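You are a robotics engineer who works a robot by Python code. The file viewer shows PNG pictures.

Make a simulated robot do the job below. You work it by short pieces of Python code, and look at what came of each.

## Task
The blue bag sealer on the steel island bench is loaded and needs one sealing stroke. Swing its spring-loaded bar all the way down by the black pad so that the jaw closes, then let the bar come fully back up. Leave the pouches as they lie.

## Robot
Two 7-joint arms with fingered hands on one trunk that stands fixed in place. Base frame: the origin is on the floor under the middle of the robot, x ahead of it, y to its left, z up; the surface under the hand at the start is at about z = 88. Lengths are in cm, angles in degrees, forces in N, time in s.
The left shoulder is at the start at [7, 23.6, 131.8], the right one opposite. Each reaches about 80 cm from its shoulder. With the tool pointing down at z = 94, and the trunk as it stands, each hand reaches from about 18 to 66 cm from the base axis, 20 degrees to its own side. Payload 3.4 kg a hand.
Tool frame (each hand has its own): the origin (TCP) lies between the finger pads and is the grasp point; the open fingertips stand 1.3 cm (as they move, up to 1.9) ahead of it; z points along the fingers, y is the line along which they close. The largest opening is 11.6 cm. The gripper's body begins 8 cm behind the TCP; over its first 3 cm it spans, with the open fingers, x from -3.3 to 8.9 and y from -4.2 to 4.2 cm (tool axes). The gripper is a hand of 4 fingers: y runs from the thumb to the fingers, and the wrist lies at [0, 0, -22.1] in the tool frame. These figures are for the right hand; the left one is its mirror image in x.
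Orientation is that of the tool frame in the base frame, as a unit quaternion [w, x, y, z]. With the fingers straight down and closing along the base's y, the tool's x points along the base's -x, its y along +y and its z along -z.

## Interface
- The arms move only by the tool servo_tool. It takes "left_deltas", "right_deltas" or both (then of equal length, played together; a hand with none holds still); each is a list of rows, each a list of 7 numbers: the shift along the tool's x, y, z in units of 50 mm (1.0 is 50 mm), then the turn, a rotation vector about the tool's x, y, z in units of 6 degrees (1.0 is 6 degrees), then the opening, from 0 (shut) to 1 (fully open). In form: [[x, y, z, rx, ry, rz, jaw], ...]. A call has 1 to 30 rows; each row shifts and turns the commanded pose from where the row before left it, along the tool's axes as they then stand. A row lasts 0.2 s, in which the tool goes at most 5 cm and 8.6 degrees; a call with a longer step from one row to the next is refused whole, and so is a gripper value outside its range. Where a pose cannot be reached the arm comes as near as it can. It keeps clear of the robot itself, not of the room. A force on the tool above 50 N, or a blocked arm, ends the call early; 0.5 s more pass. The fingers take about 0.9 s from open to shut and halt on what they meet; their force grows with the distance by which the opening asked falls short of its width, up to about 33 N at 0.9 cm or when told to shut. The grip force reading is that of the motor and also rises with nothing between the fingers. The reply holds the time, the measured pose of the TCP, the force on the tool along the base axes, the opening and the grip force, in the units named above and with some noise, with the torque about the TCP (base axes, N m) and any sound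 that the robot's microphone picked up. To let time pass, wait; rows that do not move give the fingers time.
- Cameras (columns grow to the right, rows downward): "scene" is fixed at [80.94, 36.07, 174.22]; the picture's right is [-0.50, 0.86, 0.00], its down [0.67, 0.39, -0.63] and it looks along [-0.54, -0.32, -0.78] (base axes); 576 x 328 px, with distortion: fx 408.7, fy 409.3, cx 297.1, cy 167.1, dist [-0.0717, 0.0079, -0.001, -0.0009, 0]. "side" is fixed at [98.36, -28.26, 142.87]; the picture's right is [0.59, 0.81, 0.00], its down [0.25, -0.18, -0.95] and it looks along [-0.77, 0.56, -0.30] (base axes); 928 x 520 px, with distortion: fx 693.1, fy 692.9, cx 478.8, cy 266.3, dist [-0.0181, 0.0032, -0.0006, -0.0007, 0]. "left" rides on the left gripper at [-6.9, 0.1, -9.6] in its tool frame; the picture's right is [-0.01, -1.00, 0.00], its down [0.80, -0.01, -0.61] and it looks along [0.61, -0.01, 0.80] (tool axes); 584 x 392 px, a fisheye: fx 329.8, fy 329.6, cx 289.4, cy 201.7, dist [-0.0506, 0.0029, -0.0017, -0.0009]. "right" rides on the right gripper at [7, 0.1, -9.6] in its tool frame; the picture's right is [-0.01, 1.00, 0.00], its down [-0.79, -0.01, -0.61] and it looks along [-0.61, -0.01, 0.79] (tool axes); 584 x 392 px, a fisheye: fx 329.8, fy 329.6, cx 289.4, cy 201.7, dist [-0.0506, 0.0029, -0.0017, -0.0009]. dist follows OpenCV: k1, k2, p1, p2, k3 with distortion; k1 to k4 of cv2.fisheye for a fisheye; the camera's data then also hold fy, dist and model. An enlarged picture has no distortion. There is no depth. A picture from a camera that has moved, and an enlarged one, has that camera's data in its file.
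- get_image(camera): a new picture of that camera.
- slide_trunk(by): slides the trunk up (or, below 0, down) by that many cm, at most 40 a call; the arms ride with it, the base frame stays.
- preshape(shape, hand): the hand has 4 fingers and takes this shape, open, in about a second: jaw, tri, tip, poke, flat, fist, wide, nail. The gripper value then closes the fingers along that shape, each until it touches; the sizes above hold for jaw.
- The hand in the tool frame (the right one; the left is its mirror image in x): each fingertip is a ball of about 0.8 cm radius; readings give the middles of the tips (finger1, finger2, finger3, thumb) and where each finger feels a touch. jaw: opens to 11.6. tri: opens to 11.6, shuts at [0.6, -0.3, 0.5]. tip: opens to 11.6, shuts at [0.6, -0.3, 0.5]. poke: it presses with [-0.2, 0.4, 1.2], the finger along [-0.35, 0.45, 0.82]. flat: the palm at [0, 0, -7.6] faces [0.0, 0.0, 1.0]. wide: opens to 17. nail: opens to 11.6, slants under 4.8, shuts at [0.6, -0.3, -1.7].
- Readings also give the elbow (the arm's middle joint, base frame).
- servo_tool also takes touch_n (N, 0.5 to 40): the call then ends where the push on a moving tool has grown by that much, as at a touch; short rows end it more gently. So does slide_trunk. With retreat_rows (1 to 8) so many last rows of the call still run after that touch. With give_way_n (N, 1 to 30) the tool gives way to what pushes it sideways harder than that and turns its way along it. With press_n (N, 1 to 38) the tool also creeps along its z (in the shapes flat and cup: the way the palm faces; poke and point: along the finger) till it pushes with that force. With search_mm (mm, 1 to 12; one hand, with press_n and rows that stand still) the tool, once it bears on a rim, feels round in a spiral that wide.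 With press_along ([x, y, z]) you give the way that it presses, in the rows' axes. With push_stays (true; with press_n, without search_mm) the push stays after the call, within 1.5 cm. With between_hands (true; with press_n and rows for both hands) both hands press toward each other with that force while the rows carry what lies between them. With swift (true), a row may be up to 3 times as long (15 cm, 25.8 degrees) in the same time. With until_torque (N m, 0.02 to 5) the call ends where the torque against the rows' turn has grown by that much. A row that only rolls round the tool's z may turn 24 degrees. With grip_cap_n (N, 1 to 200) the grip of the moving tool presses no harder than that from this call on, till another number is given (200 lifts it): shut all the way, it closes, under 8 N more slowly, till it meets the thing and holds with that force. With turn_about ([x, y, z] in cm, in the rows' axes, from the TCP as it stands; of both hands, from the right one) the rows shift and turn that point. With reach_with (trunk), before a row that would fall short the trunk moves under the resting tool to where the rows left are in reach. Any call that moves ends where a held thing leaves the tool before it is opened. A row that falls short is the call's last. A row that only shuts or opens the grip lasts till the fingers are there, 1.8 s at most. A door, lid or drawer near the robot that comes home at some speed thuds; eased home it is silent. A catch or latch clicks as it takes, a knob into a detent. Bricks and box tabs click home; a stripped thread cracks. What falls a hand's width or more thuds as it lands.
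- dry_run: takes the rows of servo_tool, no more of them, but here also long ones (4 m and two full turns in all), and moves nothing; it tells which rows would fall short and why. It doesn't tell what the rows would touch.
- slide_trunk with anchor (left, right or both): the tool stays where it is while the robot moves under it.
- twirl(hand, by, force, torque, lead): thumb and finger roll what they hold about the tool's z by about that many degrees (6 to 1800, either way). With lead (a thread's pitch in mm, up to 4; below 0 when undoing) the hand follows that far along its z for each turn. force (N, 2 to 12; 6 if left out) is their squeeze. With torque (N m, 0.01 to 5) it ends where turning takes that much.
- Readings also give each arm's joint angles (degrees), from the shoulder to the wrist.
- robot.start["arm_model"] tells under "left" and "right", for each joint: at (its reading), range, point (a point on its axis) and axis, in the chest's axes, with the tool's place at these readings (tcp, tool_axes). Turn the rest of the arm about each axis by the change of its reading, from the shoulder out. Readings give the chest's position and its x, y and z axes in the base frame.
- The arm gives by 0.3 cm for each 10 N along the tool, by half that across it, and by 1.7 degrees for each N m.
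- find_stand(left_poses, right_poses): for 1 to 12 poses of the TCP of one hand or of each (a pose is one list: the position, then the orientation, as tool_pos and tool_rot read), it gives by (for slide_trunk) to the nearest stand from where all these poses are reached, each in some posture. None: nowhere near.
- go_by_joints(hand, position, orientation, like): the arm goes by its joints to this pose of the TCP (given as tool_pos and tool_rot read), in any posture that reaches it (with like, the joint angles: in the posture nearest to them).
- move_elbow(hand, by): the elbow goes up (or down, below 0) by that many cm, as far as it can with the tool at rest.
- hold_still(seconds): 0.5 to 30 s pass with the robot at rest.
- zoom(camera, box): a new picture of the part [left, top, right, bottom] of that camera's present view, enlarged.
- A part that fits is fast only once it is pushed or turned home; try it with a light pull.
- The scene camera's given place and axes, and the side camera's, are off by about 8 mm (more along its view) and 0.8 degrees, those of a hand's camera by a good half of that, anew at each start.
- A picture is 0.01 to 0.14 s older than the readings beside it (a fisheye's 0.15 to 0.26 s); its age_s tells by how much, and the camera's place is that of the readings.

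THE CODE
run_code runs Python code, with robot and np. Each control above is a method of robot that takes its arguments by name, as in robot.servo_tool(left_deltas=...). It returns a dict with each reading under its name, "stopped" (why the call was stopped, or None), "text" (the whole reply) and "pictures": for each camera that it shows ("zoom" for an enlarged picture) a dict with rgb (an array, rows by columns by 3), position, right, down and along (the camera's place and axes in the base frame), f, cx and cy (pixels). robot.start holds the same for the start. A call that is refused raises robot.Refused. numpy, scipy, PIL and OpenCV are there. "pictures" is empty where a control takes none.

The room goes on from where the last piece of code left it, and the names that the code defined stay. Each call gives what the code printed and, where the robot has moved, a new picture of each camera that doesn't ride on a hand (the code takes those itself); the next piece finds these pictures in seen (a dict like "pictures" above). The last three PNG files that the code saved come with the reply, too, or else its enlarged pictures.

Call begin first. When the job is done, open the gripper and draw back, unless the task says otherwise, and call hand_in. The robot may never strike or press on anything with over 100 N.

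Request:
begin()

```text
The code runs in /workdir/runs/start0.
clock: 0.0
left_tool_pos: [32.87, 24.97, 126.42]
left_tool_rot: [-0.002, 0.001, 1.0, -0.001]
left_ft_force: [-0.2, 0.0, 0.1]
left_torque: [-0.03, -0.02, -0.01]
left_grip_width: 11.62
left_gripper_force: 0.1
left_shape: jaw
left_fingertips: [[-1.92, 6.58, 0.58], [1.86, 6.64, 0.57], [1.85, -6.62, 0.49], [-1.86, -6.56, 0.55]]
left_joint angles: [-0.1, 125.8, 27.0, 128.0, -46.5, 85.8, -44.7]
left_elbow: [9.36, 45.2, 148.7]
right_tool_pos: [40.8, -5.09, 130.54]
right_tool_rot: [-0.002, 0.0, 1.0, 0.0]
right_ft_force: [0.3, 0.3, 0.4]
right_torque: [-0.01, 0.01, 0.01]
right_grip_width: 11.56
right_gripper_force: 0.1
right_shape: jaw
right_fingertips: [[1.89, 6.49, 0.48], [-1.92, 6.58, 0.56], [-1.87, -6.57, 0.52], [1.92, -6.62, 0.5]]
right_joint angles: [125.6, 24.7, -94.3, 93.9, -56.9, 98.3, 160.4]
right_elbow: [28.4, -32.61, 146.64]
trunk travel left (down, up): [-82.5, 11.5]
chest position: [0.24, 0.13, 131.83]
chest axes: [[1.0, 0.0, -0.0021], [0.0, 1.0, -0.0008], [0.0021, 0.0008, 1.0]]
at 0 s; pictures: scene, side
```

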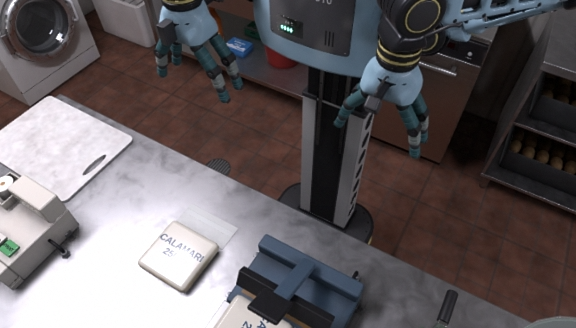

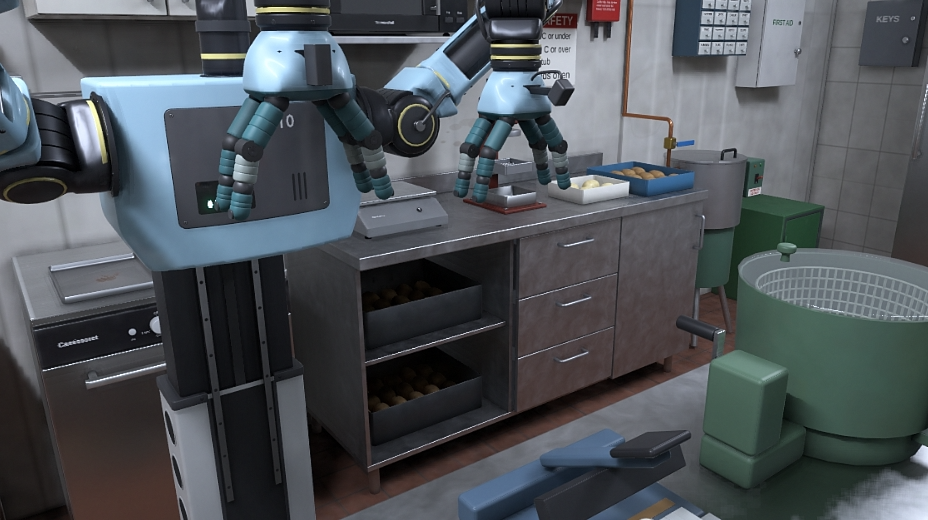

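```python
from PIL import Image
import pickle
def save(p,name):
    Image.fromarray(np.asarray(p['rgb']).astype(np.uint8)).save(name)
def meta(p): return {k:v for k,v in p.items() if k!='rgb'}
L0=robot.get_image(camera='left')['pictures']['left']; R0=robot.get_image(camera='right')['pictures']['right']
z=robot.zoom(camera='scene',box=[200,208,400,328])['pictures']['zoom']
save(L0,'L0.png');save(R0,'R0.png');save(z,'z0.png')
print(meta(L0),meta(R0),meta(z))
print(robot.start.keys())
print({k:meta(v) for k,v in robot.start['pictures'].items()})
print(robot.start['arm_model'])
```

```text
{'position': array([ 39.88,  24.93, 135.86]), 'right': array([ 8.1e-03, -1.0e+00,  6.0e-04]), 'down': array([-0.794, -0.006,  0.608]), 'along': array([-0.6079, -0.0054, -0.794 ]), 'f': 329.8, 'cx': 289.4, 'cy': 201.7, 'fy': 329.6, 'dist': array([-0.0506,  0.0029, -0.0017, -0.0009]), 'model': 'fisheye', 'age_s': 0.234} {'position': array([ 33.96,  -4.98, 140.2 ]), 'right': array([1.12e-02, 1.00e+00, 7.00e-04]), 'down': array([ 0.7957, -0.0093,  0.6057]), 'along': array([ 0.6056, -0.0062, -0.7957]), 'f': 329.8, 'cx': 289.4, 'cy': 201.7, 'fy': 329.6, 'dist': array([-0.0506,  0.0029, -0.0017, -0.0009]), 'model': 'fisheye', 'age_s': 0.258} {'position': array([ 80.94,  36.07, 174.22]), 'right': array([-0.5042,  0.8636,  0.    ]), 'down': array([ 0.6729,  0.3929, -0.6268]), 'along': array([-0.5412, -0.316 , -0.7792]), 'f': 1087.4, 'cx': 279.6, 'cy': -108.8, 'age_s': 0.112}
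dict_keys(['stopped', 'text', 'clock', 'left_tool_pos', 'left_tool_rot', 'left_ft_force', 'left_torque', 'left_grip_width', 'left_gripper_force', 'left_shape', 'left_fingertips', 'left_joint angles', 'left_elbow', 'right_tool_pos', 'right_tool_rot', 'right_ft_force', 'right_torque', 'right_grip_width', 'right_gripper_force', 'right_shape', 'right_fingertips', 'right_joint angles', 'right_elbow', 'trunk travel left (down, up)', 'chest position', 'chest axes', 'pictures', 'arm_model'])
{'scene': {'position': array([ 80.94,  36.07, 174.22]), 'right': array([-0.5042,  0.8636,  0.    ]), 'down': array([ 0.6729,  0.3929, -0.6268]), 'along': array([-0.5412, -0.316 , -0.7792]), 'f': 408.7, 'cx': 297.1, 'cy': 167.1, 'fy': 409.3, 'dist': array([-0.0717,  0.0079, -0.001 , -0.0009,  0.    ]), 'model': 'radial', 'age_s': 0.112}, 'right': {'position': array([ 33.96,  -4.98, 140.2 ]), 'right': array([1.12e-02, 1.00e+00, 7.00e-04]), 'down': array([ 0.7957, -0.0093,  0.6057]), 'along': array([ 0.6056, -0.0062, -0.7957]), 'f': 329.8, 'cx': 289.4, 'cy': 201.7, 'fy': 329.6, 'dist': array([-0.0506,  0.0029, -0.0017, -0.0009]), 'model': 'fisheye', 'age_s': 0.258}, 'left': {'position': array([ 39.88,  24.93, 135.86]), 'right': array([ 8.1e-03, -1.0e+00,  6.0e-04]), 'down': array([-0.794, -0.006,  0.608]), 'along': array([-0.6079, -0.0054, -0.794 ]), 'f': 329.8, 'cx': 289.4, 'cy': 201.7, 'fy': 329.6, 'dist': array([-0.0506,  0.0029, -0.0017, -0.0009]), 'model': 'fisheye', 'age_s': 0.234}, 'side': {'position': array([ 98.36, -28.26, 142.87]), 'right': array([0.5892, 0.808 , 0.    ]), 'down': array([ 0.2455, -0.179 , -0.9527]), 'along': array([-0.7698,  0.5614, -0.3038]), 'f': 693.1, 'cx': 478.8, 'cy': 266.3, 'fy': 692.9, 'dist': array([-0.0181,  0.0032, -0.0006, -0.0007,  0.    ]), 'model': 'radial',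 'age_s': 0.078}}
{'left': {'at': [-0.11, 125.84, 26.96, 128.03, -46.5, 85.77, -44.75], 'range': [[-66.0, 170.0], [-23.0, 147.0], [-147.0, 147.0], [2.0, 144.0], [-164.0, 164.0], [-115.0, 115.0], [-172.0, 172.0]], 'point': [[6.72, 16.82, 0.04], [6.72, 23.51, 0.04], [6.72, 30.16, 4.85], [9.27, 44.91, 17.13], [17.67, 39.39, 18.4], [32.16, 24.76, 16.93], [32.17, 24.76, 11.43]], 'axis': [[0.0, -1.0, -0.0008], [1.0, 0.0, 0.0002], [0.0001, -0.8102, -0.5861], [0.4536, 0.5224, -0.7221], [-0.7021, 0.7085, 0.0716], [0.7104, 0.7038, 0.0021], [-0.0031, 0.0, 1.0]], 'slides': [False, False, False, False, False, False, False], 'tcp': [32.23, 24.76, -5.22], 'tool_axes': [[-1.0, 0.0003, -0.0031], [0.0003, 1.0, 0.0], [0.0031, 0.0, -1.0]]}, 'right': {'at': [125.62, 24.68, -94.32, 93.87, -56.95, 98.32, 160.43], 'range': [[-66.0, 170.0], [-23.0, 147.0], [-147.0, 147.0], [2.0, 144.0], [-164.0, 164.0], [-115.0, 115.0], [-172.0, 172.0]], 'point': [[6.72, -17.02, 0.01], [6.72, -23.71, 0.01], [12.77, -27.14, 4.36], [27.99, -32.54, 15.04], [33.39, -24.51, 18.01], [40.22, -5.27, 21.04], [40.24, -5.27, 15.54]], 'axis': [[0.0, -1.0, -0.0008], [0.5842, 0.0006, -0.8116], [0.7375, -0.4179, 0.5305], [-0.557, 0.0678, 0.8278], [0.3312, 0.9321, 0.1465], [-0.9422, 0.3351, -0.0025], [0.0029, 0.0009, -1.0]], 'slides': [False, False, False, False, False, False, False], 'tcp': [40.29, -5.25, -1.11], 'tool_axes': [[-1.0, 0.0001, -0.0029], [0.0001, 1.0, 0.0009], [0.0029, 0.0009, -1.0]]}}
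at 0 s; pictures: L0.png, R0.png, z0.png
```

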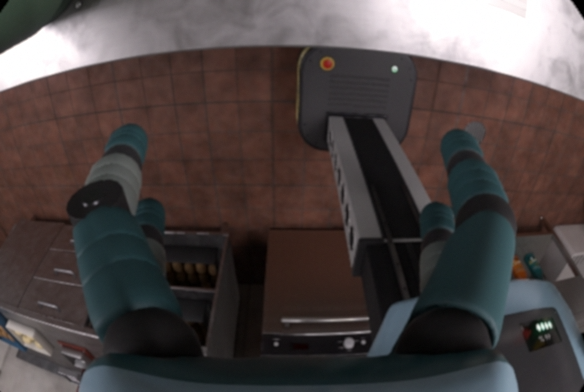

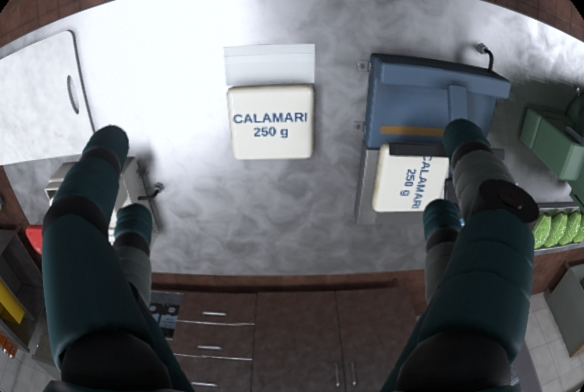

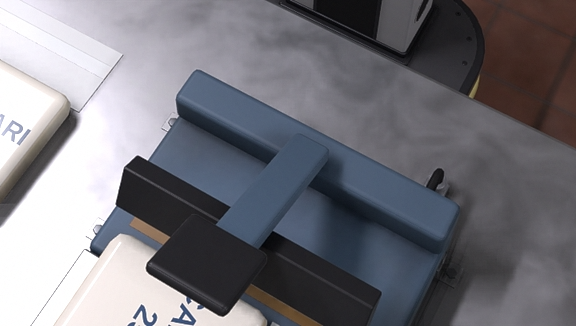

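```python
import cv2
from scipy.spatial.transform import Rotation as Rot
zs=robot.zoom(camera='side',box=[440,380,740,520])['pictures']['zoom']
zr=robot.zoom(camera='right',box=[340,30,540,230])['pictures']['zoom']
save(zs,'zs.png');save(zr,'zr.png')
print(meta(zs),meta(zr),zs['rgb'].shape,zr['rgb'].shape,z['rgb'].shape)
```

```text
{'position': array([ 98.36, -28.26, 142.87]), 'right': array([0.5892, 0.808 , 0.    ]), 'down': array([ 0.2455, -0.179 , -0.9527]), 'along': array([-0.7698,  0.5614, -0.3038]), 'f': 2131.6, 'cx': 119.4, 'cy': -308.7, 'age_s': 0.078} {'position': array([ 33.96,  -4.98, 140.2 ]), 'right': array([1.12e-02, 1.00e+00, 7.00e-04]), 'down': array([ 0.7957, -0.0093,  0.6057]), 'along': array([ 0.6056, -0.0062, -0.7957]), 'f': 562.2, 'cx': -87.6, 'cy': 490.2, 'age_s': 0.258} (518, 928, 3) (584, 584, 3) (326, 576, 3)
at 0 s; pictures: zs.png, zr.png
```

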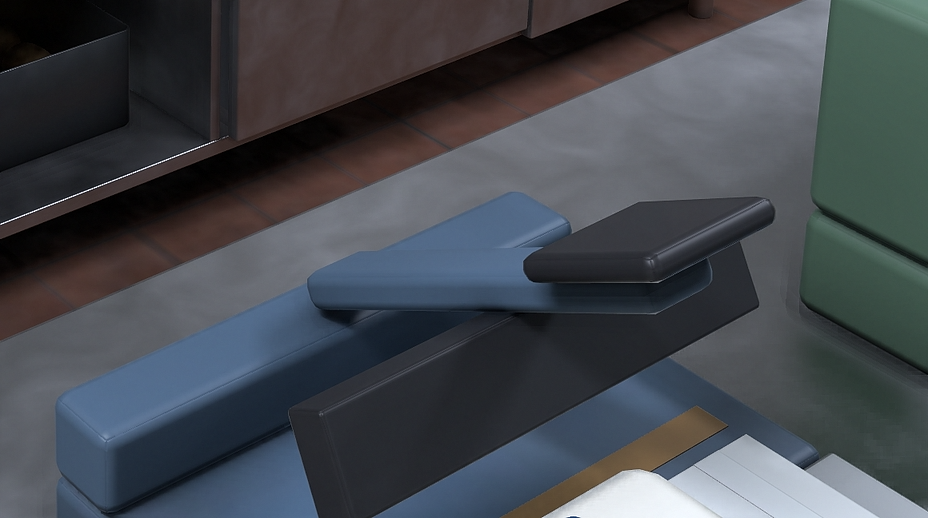

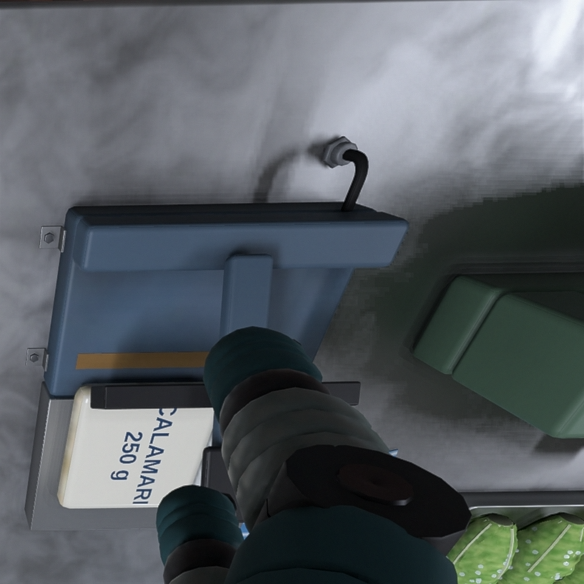

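```python
def ray(p,u,v):
    if p.get('model')=='fisheye':
        K=np.array([[p['f'],0,p['cx']],[0,p['fy'],p['cy']],[0,0,1]])
        x,y=cv2.fisheye.undistortPoints(np.array([[[u,v]]],float),K,np.array(p['dist'],float))[0,0]
    elif 'dist' in p:
        K=np.array([[p['f'],0,p['cx']],[0,p['fy'],p['cy']],[0,0,1]])
        x,y=cv2.undistortPoints(np.array([[[u,v]]],float),K,np.array(p['dist'],float))[0,0]
    else:
        x,y=(u-p['cx'])/p['f'],(v-p['cy'])/p['f']
    d=x*np.array(p['right'])+y*np.array(p['down'])+np.array(p['along'])
    return np.array(p['position'],float),d/np.linalg.norm(d)
def tri(*obs):
    A=np.zeros((3,3));b=np.zeros(3);rs=[ray(*o) for o in obs]
    for o,d in rs:
        M=np.eye(3)-np.outer(d,d);A+=M;b+=M@o
    X=np.linalg.solve(A,b)
    return X.round(2),[round(float(np.linalg.norm(np.cross(X-o,d))),2) for o,d in rs]
def onz(p,u,v,zz):
    o,d=ray(p,u,v);return (o+d*(zz-o[2])/d[2]).round(2)
def proj(p,X):
    X=np.array(X,float)-p['position'];c=np.array([X@p['right'],X@p['down'],X@p['along']])
    if p.get('model')=='fisheye':
        K=np.array([[p['f'],0,p['cx']],[0,p['fy'],p['cy']],[0,0,1]])
        return cv2.fisheye.projectPoints(c.reshape(1,1,3),np.zeros(3),np.zeros(3),K,np.array(p['dist'],float))[0][0,0]
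    if 'dist' in p:
        K=np.array([[p['f'],0,p['cx']],[0,p['fy'],p['cy']],[0,0,1]])
        return cv2.projectPoints(c.reshape(1,1,3),np.zeros(3),np.zeros(3),K,np.array(p['dist'],float))[0][0,0]
    return np.array([p['cx']+p['f']*c[0]/c[2],p['cy']+p['f']*c[1]/c[2]])
for n,a,b in [('pad near-',(195,214),(527,256)),('pad far-',(147,263),(655,258)),('pad far+',(228,307),(771,199)),('pad near+',(267,253),(640,202)),
 ('arm root-',(297,134),(311,277)),('arm root+',(330,149),(360,252)),('block front-',(178,102),(105,440)),('block back-',(196,70),(58,400)),('block back+',(460,204),(515,192)),('block front+',(445,240),(570,222)),
 ('jaw top front -',(124,168),(322,412)),('jaw top back -',(137,156),(290,408))]:
    print(n,tri((z,*a),(zs,*b)))
print(tri((z,196,70),(zs,58,400),(zr,88,225)),tri((z,460,204),(zs,515,192),(zr,408,222)),tri((z,297,134),(zs,311,277),(zr,227,256)))
```

```text
pad near- (array([ 58.96,  16.82, 105.35]), [0.44, 0.44])
pad far- (array([ 63.91,  16.72, 107.91]), [0.4, 0.4])
pad far+ (array([ 63.63,  22.41, 107.74]), [0.37, 0.37])
pad near+ (array([ 58.82,  22.25, 105.31]), [0.41, 0.41])
arm root- (array([47.46, 18.07, 98.06]), [0.43, 0.43])
arm root+ (array([47.19, 20.8 , 97.94]), [0.46, 0.46])
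block front- (array([48.82,  7.89, 96.13]), [0.63, 0.63])
block back- (array([45.92,  7.73, 96.25]), [0.41, 0.41])
block back+ (array([45.44, 31.03, 96.11]), [0.4, 0.4])
block front+ (array([48.42, 31.19, 96.08]), [0.48, 0.48])
jaw top front - (array([ 57.56,   9.63, 101.84]), [0.45, 0.45])
jaw top back - (array([ 56.09,   9.63, 101.11]), [0.46, 0.46])
(array([44.64,  7.93, 95.04]), [1.16, 0.59, 0.9]) (array([44.47, 31.47, 95.21]), [0.94, 0.47, 0.71]) (array([46.37, 18.27, 96.92]), [0.98, 0.7, 0.8])
at 0 s; pictures: none, as the robot has not moved
```

```python
def Rq(q): return Rot.from_quat([q[1],q[2],q[3],q[0]])
def qR(R):
    x,y,z_,w=R.as_quat();return [w,x,y,z_]
Rdown=Rq([0,0,1,0])
def Rtilt(t,yaw=0): # fingers lean outward (+x) by t
    return Rot.from_euler('z',yaw,degrees=True)*Rot.from_euler('y',-t,degrees=True)*Rdown
def rows_path(p0,R0,poses,jaw):
    rows=[];p=np.array(p0,float);R=R0
    for pn,Rn in poses:
        d=R.inv().apply(np.array(pn)-p)/5.0
        rv=np.degrees((R.inv()*Rn).as_rotvec())/6.0
        rows.append([*map(float,d),*map(float,rv),jaw]);p=np.array(pn,float);R=Rn
    return rows
def line(p0,R0,p1,R1,step=2.0,ang=4.0):
    p0=np.array(p0,float);p1=np.array(p1,float);rv=(R0.inv()*R1).as_rotvec()
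    n=max(1,int(np.ceil(max(np.linalg.norm(p1-p0)/step,np.degrees(np.linalg.norm(rv))/ang))))
    return [(p0+(p1-p0)*i/n,R0*Rot.from_rotvec(rv*i/n)) for i in range(1,n+1)]
S=dict(robot.start)
def pose(h): return np.array(S[h+'_tool_pos'],float),Rq(S[h+'_tool_rot'])
def upd(r):
    S.update({k:v for k,v in r.items() if k not in('pictures',)});return r
def show(r,h='left'):
    print('t',r.get('clock'),'stop',r['stopped'],'pos',r[h+'_tool_pos'],'rot',r[h+'_tool_rot'],'F',r[h+'_ft_force'],'T',r[h+'_torque'],'w',r[h+'_grip_width'])
def move(h,p1,R1,jaw,step=2.0,ang=4.0,**kw):
    p0,R0=pose(h);rows=rows_path(p0,R0,line(p0,R0,p1,R1,step,ang),jaw)
    r=upd(robot.servo_tool(**{h+'_deltas':rows},**kw));show(r,h);return r
print(Rtilt(20).apply([0,0,1]))
print('green',onz(zr,420,345,88),onz(zs,800,305,88))
p0,R0=pose('left')
for t in (15,25):
    P=line(p0,R0,[57,19.5,120],Rtilt(t),4,6)+line([57,19.5,120],Rtilt(t),[61,19.5,107],Rtilt(t),4)+line([61,19.5,107],Rtilt(t),[65,19.5,97],Rtilt(t),3)
    print(t,robot.dry_run(left_deltas=rows_path(p0,R0,P,1.0))['text'])
```

```text
[ 0.34202014  0.         -0.93969262]
green [56.46 44.34 88.  ] [49.86 44.62 88.  ]
15 left hand would fall short: row 10, 11, 12, 13, 14, 15 (row 10: joint 1, 2 at its end (1 is at the shoulder); short by 0.5 cm and 0.0 degrees; another posture of the arm reaches the last pose; with reach_with the robot looks for a place from which the rows are in reach)
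left fingertips at the last pose, as now bent (base frame): [[66.8, 26.1, 97.2], [63.2, 26.1, 96.2], [63.2, 12.9, 96.2], [66.8, 12.9, 97.2]]
25 left hand would fall short: row 12, 13, 14, 15 (row 12: joint 1, 2 at its end (1 is at the shoulder); short by 2.4 cm and 0.0 degrees; another posture of the arm reaches the last pose; with reach_with the robot looks for a place from which the rows are in reach)
left fingertips at the last pose, as now bent (base frame): [[66.8, 26.1, 97.5], [63.3, 26.1, 95.9], [63.4, 12.9, 95.9], [66.8, 12.9, 97.5]]
at 0 s; pictures: scene, side
```

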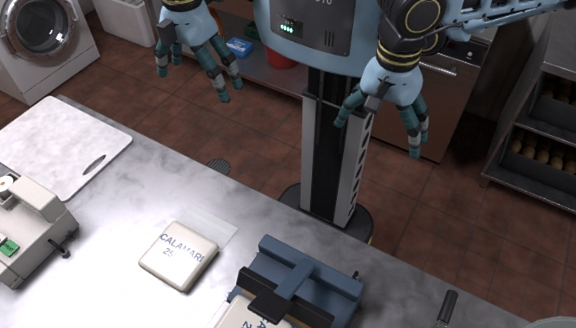

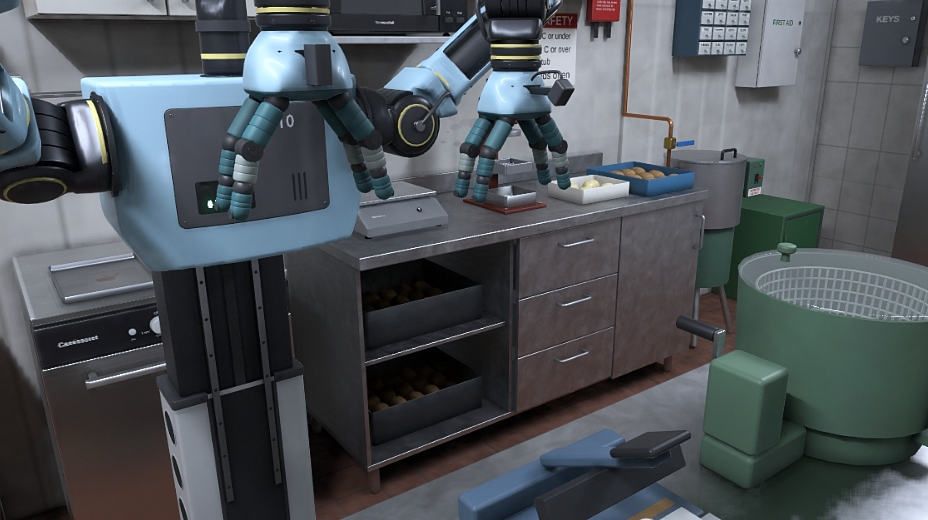

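```python
from scipy.optimize import least_squares
AM=robot.start['arm_model']
def fk(h,q,chest=None):
    m=AM[h];T=np.eye(4);pts=[]
    for i in range(7):
        a=np.array(m['axis'][i]);a/=np.linalg.norm(a);p=np.array(m['point'][i])
        pts.append(T[:3,:3]@p+T[:3,3])
        Rm=Rot.from_rotvec(a*np.radians(q[i]-m['at'][i])).as_matrix();A=np.eye(4);A[:3,:3]=Rm;A[:3,3]=p-Rm@p;T=T@A
    c=np.array(S['chest position']) if chest is None else chest;Cm=np.array(S['chest axes']).T
    pos=c+Cm@(T[:3,:3]@np.array(m['tcp'])+T[:3,3]);Rm=Cm@T[:3,:3]@np.array(m['tool_axes']).T
    return pos,Rot.from_matrix(Rm),[c+Cm@p for p in pts]
print(fk('left',S['left_joint angles'])[0],fk('left',S['left_joint angles'])[2][3])
def ik(h,p,R,q0,w=0.01,chest=None):
    rg=np.array(AM[h]['range']);mid=rg.mean(1);half=(rg[:,1]-rg[:,0])/2
    def f(q):
        pp,RR,_=fk(h,q,chest);return np.r_[pp-p,np.degrees((R.inv()*RR).as_rotvec())*0.5,w*10*((q-mid)/half)**3]
    s=least_squares(f,np.clip(q0,rg[:,0]+1,rg[:,1]-1),bounds=(rg[:,0],rg[:,1]));return s.x,np.linalg.norm(s.fun[:6])
rng=np.random.default_rng(0)
for t in (10,20):
  for P in ([58,19.5,118],[61,19.5,107],[65,19.5,98]):
    out=[]
    for k in range(8):
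        rg=np.array(AM['left']['range']);q,e=ik('left',np.array(P),Rtilt(t),rng.uniform(rg[:,0],rg[:,1]))
        if e<0.1 and not any(np.abs(q-o).max()<8 for o in out): out.append(q);print(t,P,q.round(0),'elbow',fk('left',q)[2][3].round(0))
```

```text
[ 32.46905596  24.88336455 126.55154518] [  9.54206084  45.06457561 148.8915488 ]
10 [58, 19.5, 118] [103.  37. -95.  80.  93. -87. 132.] elbow [ 30.  38. 137.]
10 [58, 19.5, 118] [ 106.   37. -100.   80.  -84.   85.  -48.] elbow [ 30.  38. 138.]
10 [58, 19.5, 118] [-61. 147.  61.  80. 110. -75. 130.] elbow [ 29.  36. 142.]
10 [58, 19.5, 118] [-61. 147.  61.  80. -71.  75. -50.] elbow [ 29.  36. 142.]
10 [61, 19.5, 107] [  51.  -19.   19.   71.  152.  106. -100.] elbow [ 29.  15. 118.]
10 [61, 19.5, 107] [ 90.  32. -96.  71. -95.  77. -51.] elbow [ 32.  36. 132.]
10 [65, 19.5, 98] [ 71.  18. -73.  44.  65. -75. 115.] elbow [ 33.  30. 124.]
10 [65, 19.5, 98] [ 78.  19. -92.  44. -99.  69. -63.] elbow [ 33.  30. 126.]
20 [58, 19.5, 118] [104.  43. -96.  92. -95.  80. -40.] elbow [ 28.  40. 137.]
20 [58, 19.5, 118] [-54. 143.  54.  92. -77.  63. -42.] elbow [ 27.  38. 144.]
20 [58, 19.5, 118] [-55. 143.  54.  92. 103. -64. 138.] elbow [ 27.  38. 144.]
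20 [58, 19.5, 118] [ 98.  44. -89.  92.  81. -83. 139.] elbow [ 29.  40. 135.]
20 [61, 19.5, 107] [ 74.  38. -74.  84.  63. -80. 134.] elbow [ 29.  38. 126.]
20 [61, 19.5, 107] [  88.   39.  -94.   84. -106.   71.  -42.] elbow [ 30.  39. 131.]
20 [61, 19.5, 107] [ 41. -17.  11.  84. 160. 102. -98.] elbow [ 26.  16. 114.]
20 [65, 19.5, 98] [  77.   29.  -93.   63. -109.   61.  -50.] elbow [ 32.  34. 126.]
20 [65, 19.5, 98] [ 58.  24. -56.  63.  45. -75. 121.] elbow [ 30.  32. 119.]
at 0 s; pictures: none, as the robot has not moved
```

```python
qg,e=ik('left',np.array([50,21,127]),Rtilt(20),np.array([104,43,-96,92,-95,80,-40]));print(qg.round(0),e)
q0=np.array(S['left_joint angles'])
for s in np.linspace(0,1,9):
    p,R,pts=fk('left',q0+(qg-q0)*s);print(p.round(0),R.apply([0,0,1]).round(2),pts[3].round(0))
sc=seen['scene'];sd=seen['side']
print('crank',tri((sc,451,293),(sd,680,322)))
```

```text
[119.  53. -96. 107. -84.  90. -36.] 0.00015423791332135
[ 32.  25. 127.] [ 0. -0. -1.] [ 10.  45. 149.]
[ 34.  29. 128.] [ 0.11 -0.12 -0.99] [  6.  48. 145.]
[ 36.  32. 127.] [ 0.19 -0.23 -0.95] [  5.  50. 140.]
[ 38.  32. 126.] [ 0.23 -0.33 -0.92] [  7.  51. 136.]
[ 41.  31. 125.] [ 0.24 -0.39 -0.89] [ 10.  51. 133.]
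[ 43.  28. 125.] [ 0.23 -0.4  -0.89] [ 14.  50. 132.]
[ 46.  24. 125.] [ 0.22 -0.34 -0.91] [ 18.  49. 133.]
[ 48.  22. 125.] [ 0.26 -0.21 -0.94] [ 22.  47. 136.]
[ 50.  21. 127.] [ 0.34 -0.   -0.94] [ 23.  44. 141.]
crank (array([ 44.34,  45.47, 106.91]), [0.46, 0.46])
at 0 s; pictures: none, as the robot has not moved
```

```python
r=upd(robot.go_by_joints(hand='left',position=[50,21,127],orientation=qR(Rtilt(20)),like=[float(x) for x in qg]));show(r);print(r['left_joint angles'])
r=move('left',[60,19.5,120],Rtilt(20),1.0);print(r['left_joint angles'])
robot.hold_still(seconds=0.5)
L1=robot.get_image(camera='left')['pictures']['left'];save(L1,'L1.png');print(meta(L1))
```

```text
t 3.9 stop None pos [49.98, 21.07, 126.98] rot [0.172, 0.001, 0.985, 0.0] F [0.5, 0.6, -0.9] T [-0.01, 0.01, -0.02] w 11.62
[116.2, 53.6, -92.1, 108.0, -85.5, 91.6, -35.8]
t 5.8 stop None pos [59.9, 19.61, 119.88] rot [0.175, -0.003, 0.985, -0.002] F [-0.1, 0.6, -0.6] T [-0.01, 0.01, -0.01] w 11.62
[105.4, 40.8, -95.9, 86.8, -93.1, 80.7, -43.1]
{'position': array([ 63.26,  19.69, 131.13]), 'right': array([ 0.0134, -0.9999,  0.0071]), 'down': array([-0.9548, -0.0108,  0.2971]), 'along': array([-0.297 , -0.0107, -0.9548]), 'f': 329.8, 'cx': 289.4, 'cy': 201.7, 'fy': 329.6, 'dist': array([-0.0506,  0.0029, -0.0017, -0.0009]), 'model': 'fisheye', 'age_s': 0.249}
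at 6 s; pictures: scene, side, L1.png
```

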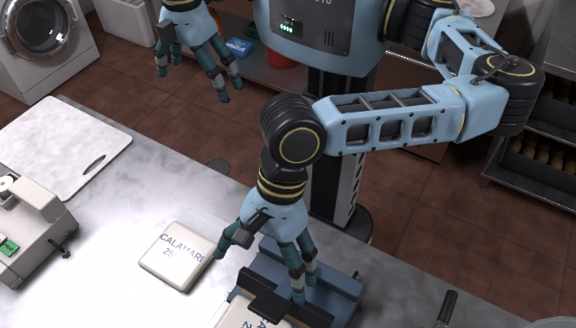

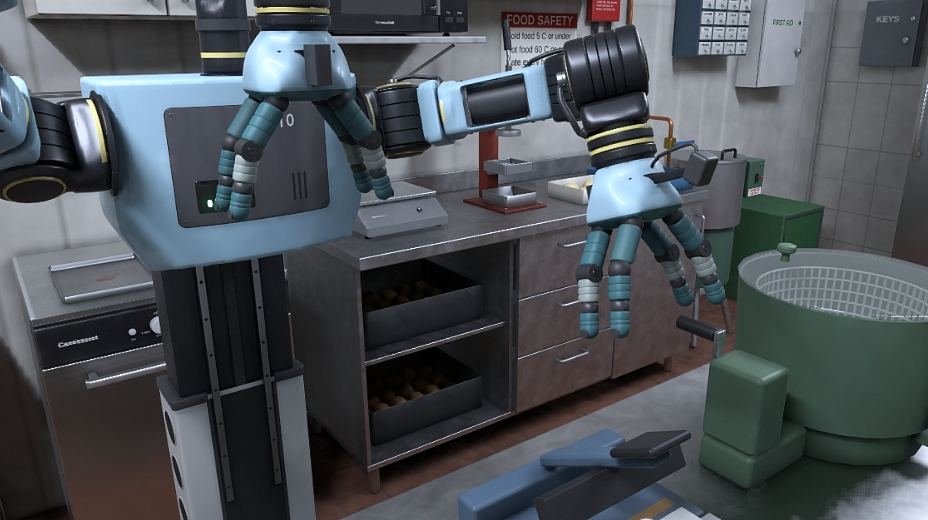

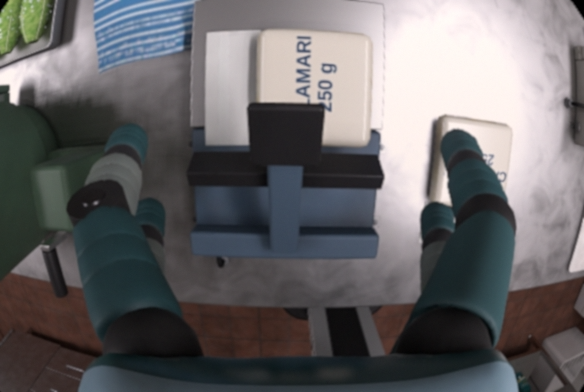

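```python
za=robot.zoom(camera='left',box=[170,10,410,280])['pictures']['zoom'];save(za,'za.png');print(meta(za))
r=move('left',[66,12,120],Rtilt(20),1.0);robot.hold_still(seconds=0.5)
L2=robot.get_image(camera='left')['pictures']['left'];save(L2,'L2.png')
zb=robot.zoom(camera='left',box=[100,60,360,330])['pictures']['zoom'];save(zb,'zb.png');print(meta(zb))
```

```text
{'position': array([ 63.26,  19.69, 131.13]), 'right': array([ 0.0134, -0.9999,  0.0071]), 'down': array([-0.9548, -0.0108,  0.2971]), 'along': array([-0.297 , -0.0107, -0.9548]), 'f': 598.5, 'cx': 290.3, 'cy': 430.3, 'age_s': 0.249}
t 8.1 stop None pos [66.12, 11.67, 119.84] rot [0.174, 0.002, 0.985, 0.003] F [-0.5, 0.8, -0.3] T [0.01, 0.0, 0.02] w 11.62
{'position': array([ 69.59,  11.51, 131.08]), 'right': array([ 0.0061, -1.    , -0.0017]), 'down': array([-0.9548, -0.0063,  0.2973]), 'along': array([-2.973e-01, -2.000e-04, -9.548e-01]), 'f': 568.1, 'cx': 431.4, 'cy': 309.0, 'age_s': 0.243}
at 9 s; pictures: scene, side, za.png, L2.png, zb.png
```

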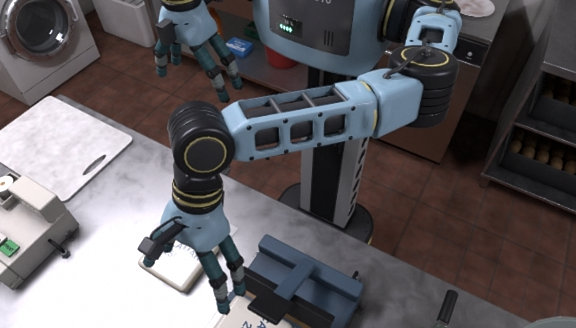

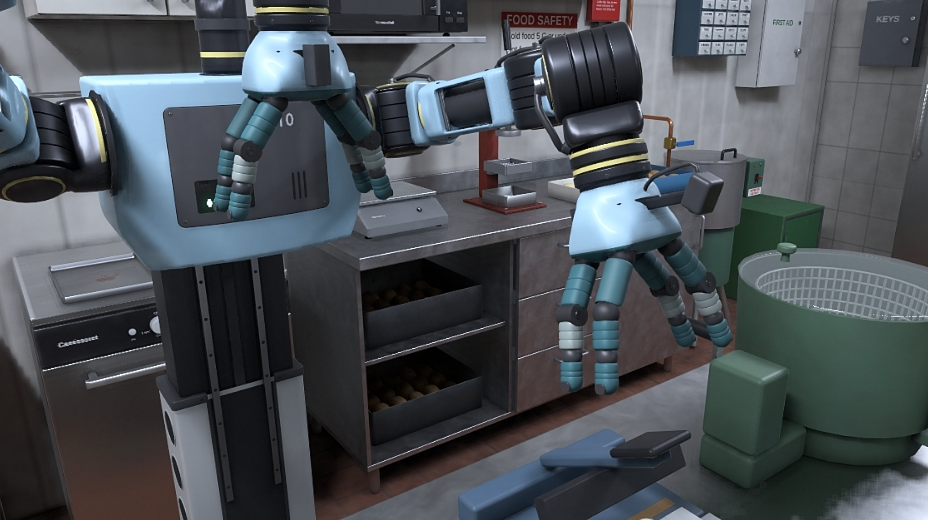

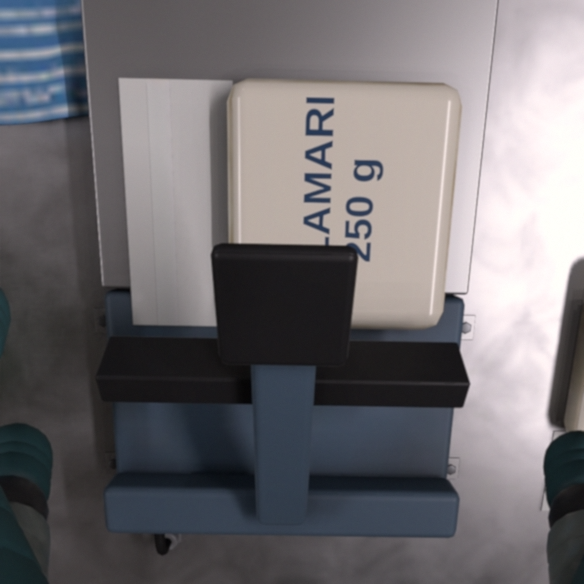

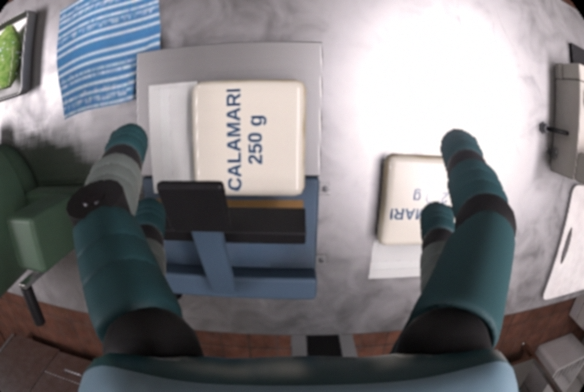

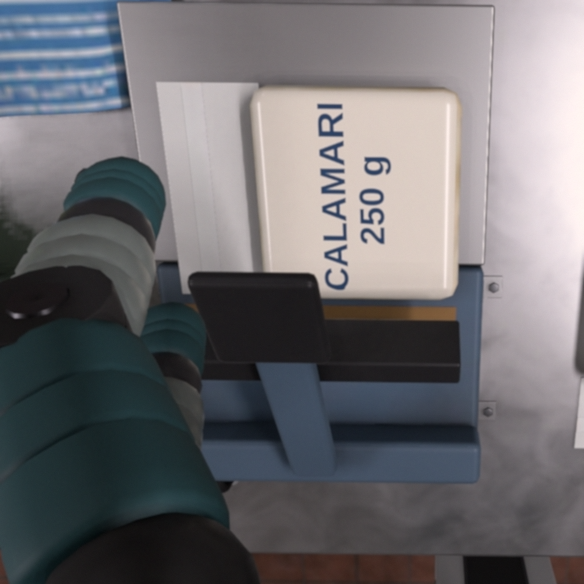

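```python
pts={'pad far+':((213,246),(189,274)),'pad far-':((357,248),(318,275)),'pad near+':((220,364),(217,361)),'pad near-':((349,366),(329,363)),
'arm root+':((257,523),(292,474)),'arm root-':((306,524),(334,475)),
'jaw top front-':((469,383),(460,365)),'jaw top back-':((465,407),(459,382)),'jaw bot front-':((458,344),(458,321)),
'flap far+':((119,78),(156,82)),'flap near+':((133,325),(182,294)),'bolt far':((467,328),(493,287)),'bolt near':((453,468),(488,411)),
'tray near-':((468,293),(484,264)),'block back-':((457,535),(478,482)),'pouch top far-':((449,95),(449,95)),'pouch near-':((440,326),(455,296))}
for n,(a,b) in pts.items(): print(n,tri((za,*a),(zb,*b)))
print('strip',onz(zb,456,308,92),onz(zb,456,320,92),onz(zb,330,306,92))
print('strip +',tri((zs,697,406),(z,322,321)), onz(zs,697,406,92),onz(zs,728,427,92))
for n,a,b,c,d in [('pad near-',(195,214),(527,256),(349,366),(329,363)),('pad far-',(147,263),(655,258),(357,248),(318,275)),('pad far+',(228,307),(771,199),(213,246),(189,274)),('pad near+',(267,253),(640,202),(220,364),(217,361))]:
    print(n,tri((z,*a),(zs,*b),(za,*c),(zb,*d)))
```

```text
pad far+ (array([ 63.19,  22.71, 105.48]), [0.06, 0.06])
pad far- (array([ 63.17,  16.78, 105.34]), [0.04, 0.04])
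pad near+ (array([ 57.88,  22.79, 103.2 ]), [0.08, 0.08])
pad near- (array([ 57.97,  16.76, 103.67]), [0.11, 0.11])
arm root+ (array([45.89, 21.44, 95.51]), [0.1, 0.1])
arm root- (array([46.18, 18.28, 96.1 ]), [0.14, 0.14])
jaw top front- (array([56.26,  9.75, 99.6 ]), [0.03, 0.03])
jaw top back- (array([54.84,  9.72, 99.08]), [0.11, 0.11])
jaw bot front- (array([57.96,  9.73, 96.59]), [0.12, 0.12])
flap far+ (array([72.6 , 29.76, 90.81]), [0.05, 0.05])
flap near+ (array([57.99, 29.92, 90.66]), [0.06, 0.06])
bolt far (array([57.71,  6.52, 87.34]), [0.15, 0.15])
bolt near (array([46.89,  6.57, 87.58]), [0.12, 0.12])
tray near- (array([60.39,  7.65, 90.67]), [0.08, 0.08])
block back- (array([44.6 ,  7.89, 94.44]), [0.09, 0.09])
pouch top far- (array([71.76, 10.38, 92.2 ]), [0.13, 0.13])
pouch near- (array([58.44,  9.78, 92.41]), [0.1, 0.1])
strip [57.51  9.73 92.  ] [56.6   9.71 92.  ] [57.6 18.8 92. ]
strip + (array([58.36, 26.34, 95.63]), [0.01, 0.01]) [55.28 30.54 92.  ] [56.8  30.47 92.  ]
pad near- (array([ 58.64,  16.79, 105.17]), [0.67, 0.29, 0.47, 0.25])
pad far- (array([ 63.61,  16.73, 107.58]), [0.57, 0.36, 0.53, 0.4])
pad far+ (array([ 63.49,  22.32, 107.46]), [0.44, 0.41, 0.36, 0.45])
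pad near+ (array([ 58.58,  22.32, 105.1 ]), [0.54, 0.33, 0.44, 0.27])
at 9 s; pictures: none, as the robot has not moved
```

```python
r=move('left',[57.5,19.7,117],Rtilt(22),1.0)
r=upd(robot.preshape(shape='fist',hand='left'));print(r['text'])
L3=robot.get_image(camera='left')['pictures']['left'];save(L3,'L3.png')
zc=robot.zoom(camera='side',box=[480,220,780,520])['pictures']['zoom'];save(zc,'zc.png')
```

```text
t 10.4 stop None pos [57.47, 19.66, 117.17] rot [0.193, 0.001, 0.981, -0.002] F [-0.1, -0.4, -0.2] T [-0.02, -0.01, -0.04] w 11.62
clock: 12.0
left_tool_pos: [57.49, 19.62, 117.15]
left_tool_rot: [0.191, 0.002, 0.982, -0.001]
left_ft_force: [-0.4, 0.3, 0.5]
left_torque: [-0.07, 0.0, -0.01]
left_grip_width: 0.0
left_gripper_force: 0.1
left_shape: fist
left_fingertips: [[-1.97, -2.1, -0.53], [1.87, 0.36, 1.12], [1.87, -0.45, 1.06], [-1.87, -2.71, 1.3]]
left_joint angles: [104.7, 46.1, -98.6, 97.5, -97.2, 76.7, -37.5]
left_elbow: [27.7, 41.27, 137.34]
right_tool_pos: [40.89, -4.93, 130.54]
right_tool_rot: [-0.002, 0.0, 1.0, -0.001]
right_ft_force: [-0.5, 0.0, -0.4]
right_torque: [-0.02, 0.01, 0.0]
right_grip_width: 11.56
right_gripper_force: 0.0
right_shape: jaw
right_fingertips: [[1.89, 6.49, 0.48], [-1.92, 6.58, 0.56], [-1.87, -6.57, 0.52], [1.92, -6.62, 0.5]]
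right_joint angles: [125.6, 24.8, -94.4, 94.3, -57.0, 98.1, 160.7]
right_elbow: [28.25, -32.4, 147.05]
trunk travel left (down, up): [-82.5, 11.5]
chest position: [0.47, 0.23, 131.93]
chest axes: [[1.0, 0.0, -0.003], [0.0, 1.0, -0.0005], [0.003, 0.0005, 1.0]]
at 12 s; pictures: scene, side, L3.png, zc.png
```

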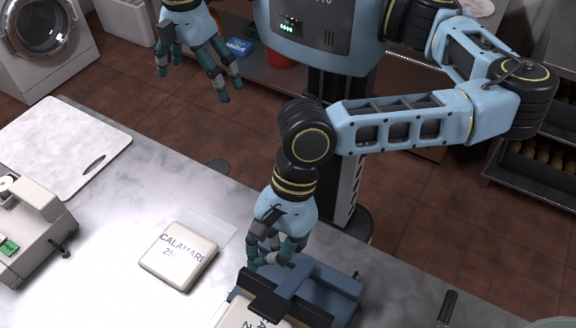

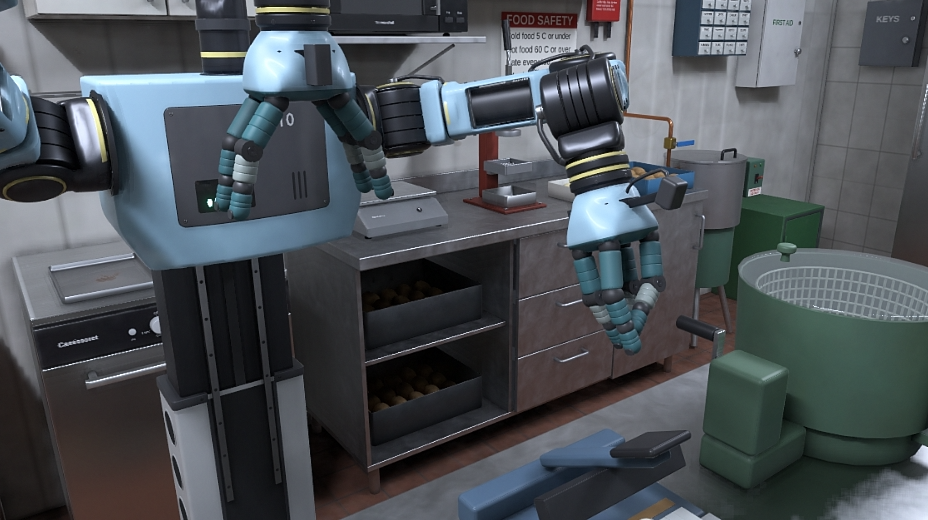

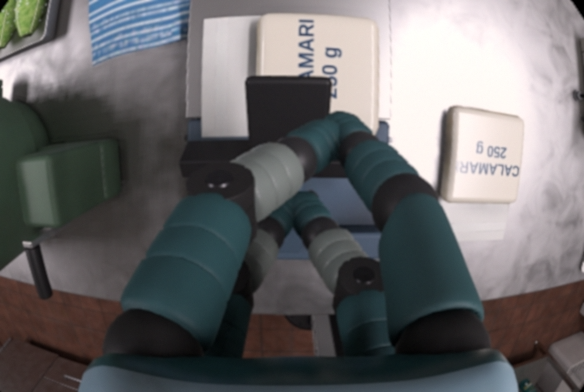

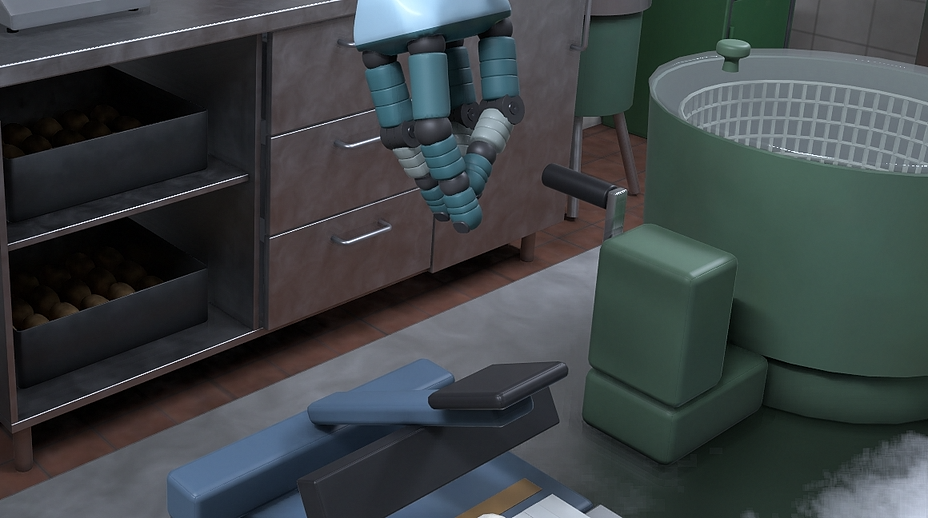

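```python
r=upd(robot.preshape(shape='jaw',hand='left'))
r=upd(robot.servo_tool(left_deltas=[[0,0,0,0,0,0,0]]*3));print(r['left_fingertips'],r['left_gripper_force'])
pad=np.array([60.9,19.7,105.6]);th=24
n=np.array([-np.sin(np.radians(th)),0,np.cos(np.radians(th))])
r=move('left',pad+n*(1.3+3.5),Rtilt(th),0.0,step=1.2)
r=upd(robot.hold_still(seconds=0.7));show(r);print(r['left_fingertips'],r['left_joint angles'])
L4=robot.get_image(camera='left')['pictures']['left'];save(L4,'L4.png')
zc=robot.zoom(camera='side',box=[520,340,760,520])['pictures']['zoom'];save(zc,'zc.png')
zd=robot.zoom(camera='scene',box=[200,208,400,328])['pictures']['zoom'];save(zd,'zd.png')
```

```text
[[-1.89, 0.66, 0.37], [1.95, 0.42, 0.4], [1.84, -0.55, 0.35], [-1.89, -0.3, 0.31]] 32.8
t 20.0 stop None pos [58.98, 19.87, 110.24] rot [0.205, -0.001, 0.979, 0.0] F [1.2, 0.4, 0.5] T [-0.02, 0.03, 0.01] w 0.0
t 20.7 stop None pos [58.97, 19.84, 110.2] rot [0.205, -0.001, 0.979, 0.0] F [0.3, 0.2, -0.4] T [-0.01, 0.01, 0.01] w 0.0
[[-1.89, 0.66, 0.37], [1.95, 0.42, 0.4], [1.84, -0.55, 0.35], [-1.89, -0.3, 0.31]] [98.2, 45.1, -103.1, 96.0, -104.6, 67.5, -34.7]
at 21 s; pictures: scene, side, L4.png, zc.png, zd.png
```

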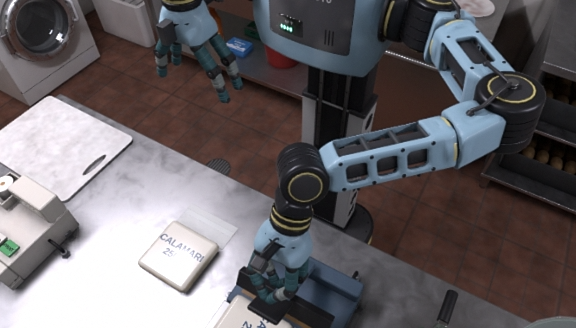

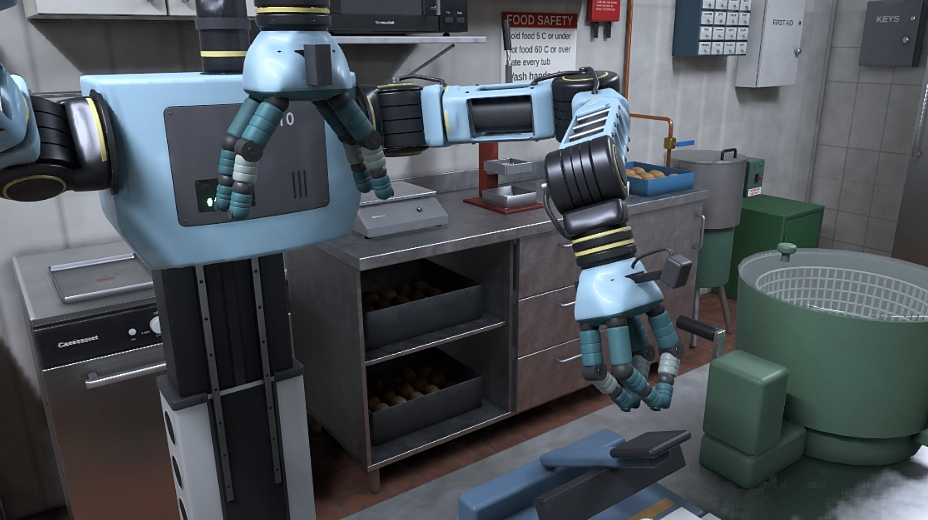

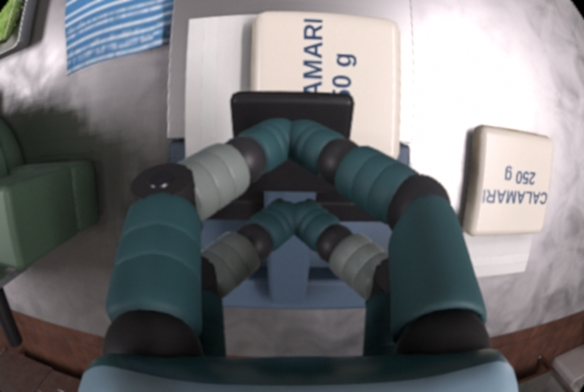

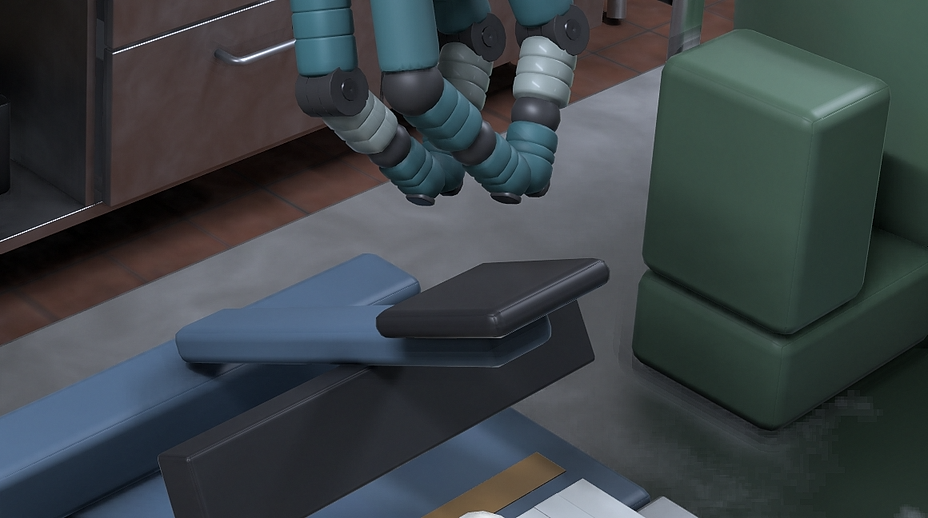

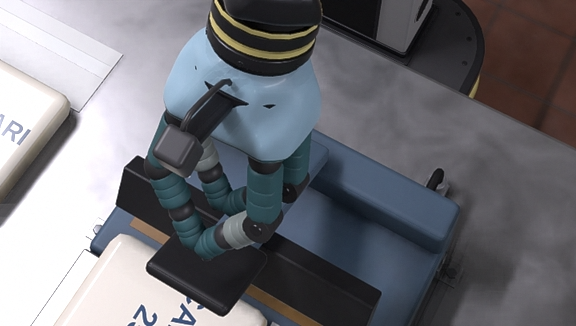

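```python
print(tri((za,213,246),(zb,189,274),(L4,231,94)),tri((za,357,248),(zb,318,275),(L4,353,96)))
p,R=pose('left')
for t in S['left_fingertips']:
    X=p+R.apply(t);print(X.round(2),proj(zc,X).round(0),proj(zd,X).round(0),proj(L4,X).round(0))
r=upd(robot.servo_tool(left_deltas=[[0,0,0.04,0,0,0,0]]*25,touch_n=2.5));show(r);print(r['text'][:1200])
r=upd(robot.hold_still(seconds=0.7));show(r)
L5=robot.get_image(camera='left')['pictures']['left'];save(L5,'L5.png')
zc=robot.zoom(camera='side',box=[520,340,760,520])['pictures']['zoom'];save(zc,'zc.png')
```

```text
(array([ 63.23,  22.7 , 105.59]), [0.1, 0.04, 0.07]) (array([ 63.22,  16.76, 105.54]), [0.08, 0.03, 0.05])
[ 60.85  20.5  110.62] [519. 172.] [224. 228.] [271. 151.]
[ 57.34  20.26 109.05] [432. 175.] [252. 189.] [279. 235.]
[ 57.43  19.29 109.14] [414. 181.] [238. 182.] [303. 234.]
[ 60.83  19.54 110.67] [500. 179.] [211. 219.] [300. 152.]
t 26.1 stop None pos [60.94, 19.85, 105.46] rot [0.205, -0.002, 0.979, 0.0] F [-1.1, 1.1, 0.9] T [-0.01, 0.07, -0.04] w 0.0
clock: 26.1
left_tool_pos: [60.94, 19.85, 105.46]
left_tool_rot: [0.205, -0.002, 0.979, 0.0]
left_ft_force: [-1.1, 1.1, 0.9]
left_torque: [-0.01, 0.07, -0.04]
left_grip_width: 0.0
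left_gripper_force: 33.3
left_shape: jaw
left_fingertips: [[-1.89, 0.66, 0.37], [1.95, 0.42, 0.4], [1.84, -0.55, 0.35], [-1.89, -0.3, 0.31]]
left_joint angles: [92.7, 41.3, -104.4, 88.7, -107.2, 62.1, -36.0]
left_elbow: [29.59, 39.65, 132.31]
right_tool_pos: [40.87, -4.92, 130.55]
right_tool_rot: [-0.002, 0.0, 1.0, -0.001]
right_ft_force: [-0.7, 0.7, 0.9]
right_torque: [0.01, -0.02, -0.01]
right_grip_width: 11.56
right_gripper_force: 0.1
right_shape: jaw
right_fingertips: [[1.89, 6.49, 0.48], [-1.92, 6.58, 0.56], [-1.87, -6.57, 0.52], [1.92, -6.62, 0.5]]
right_joint angles: [125.5, 24.8, -94.4, 94.4, -57.1, 98.0, 160.7]
right_elbow: [28.17, -32.73, 147.11]
left joints allow a turn about the tool's z of: [130.0, -210.0]
trunk travel left (down, up): [-82.5, 11.5]
chest position: [0.34, 0.18, 132.2]
chest axes: [[1.0, 0.0001, -0.0028], [-0.0001, 1.0, -0.0006], [0.0028, 0.0006, 1.0]]
t 26.8 stop None pos [60.94, 19.83, 105.46] rot [0.205, -0.001, 0.979, 0.0] F [-0.6, 1.0, 1.3] T [0.03, 0.04, 0.01] w 0.0
at 27 s; pictures: scene, side, L5.png, zc.png
```

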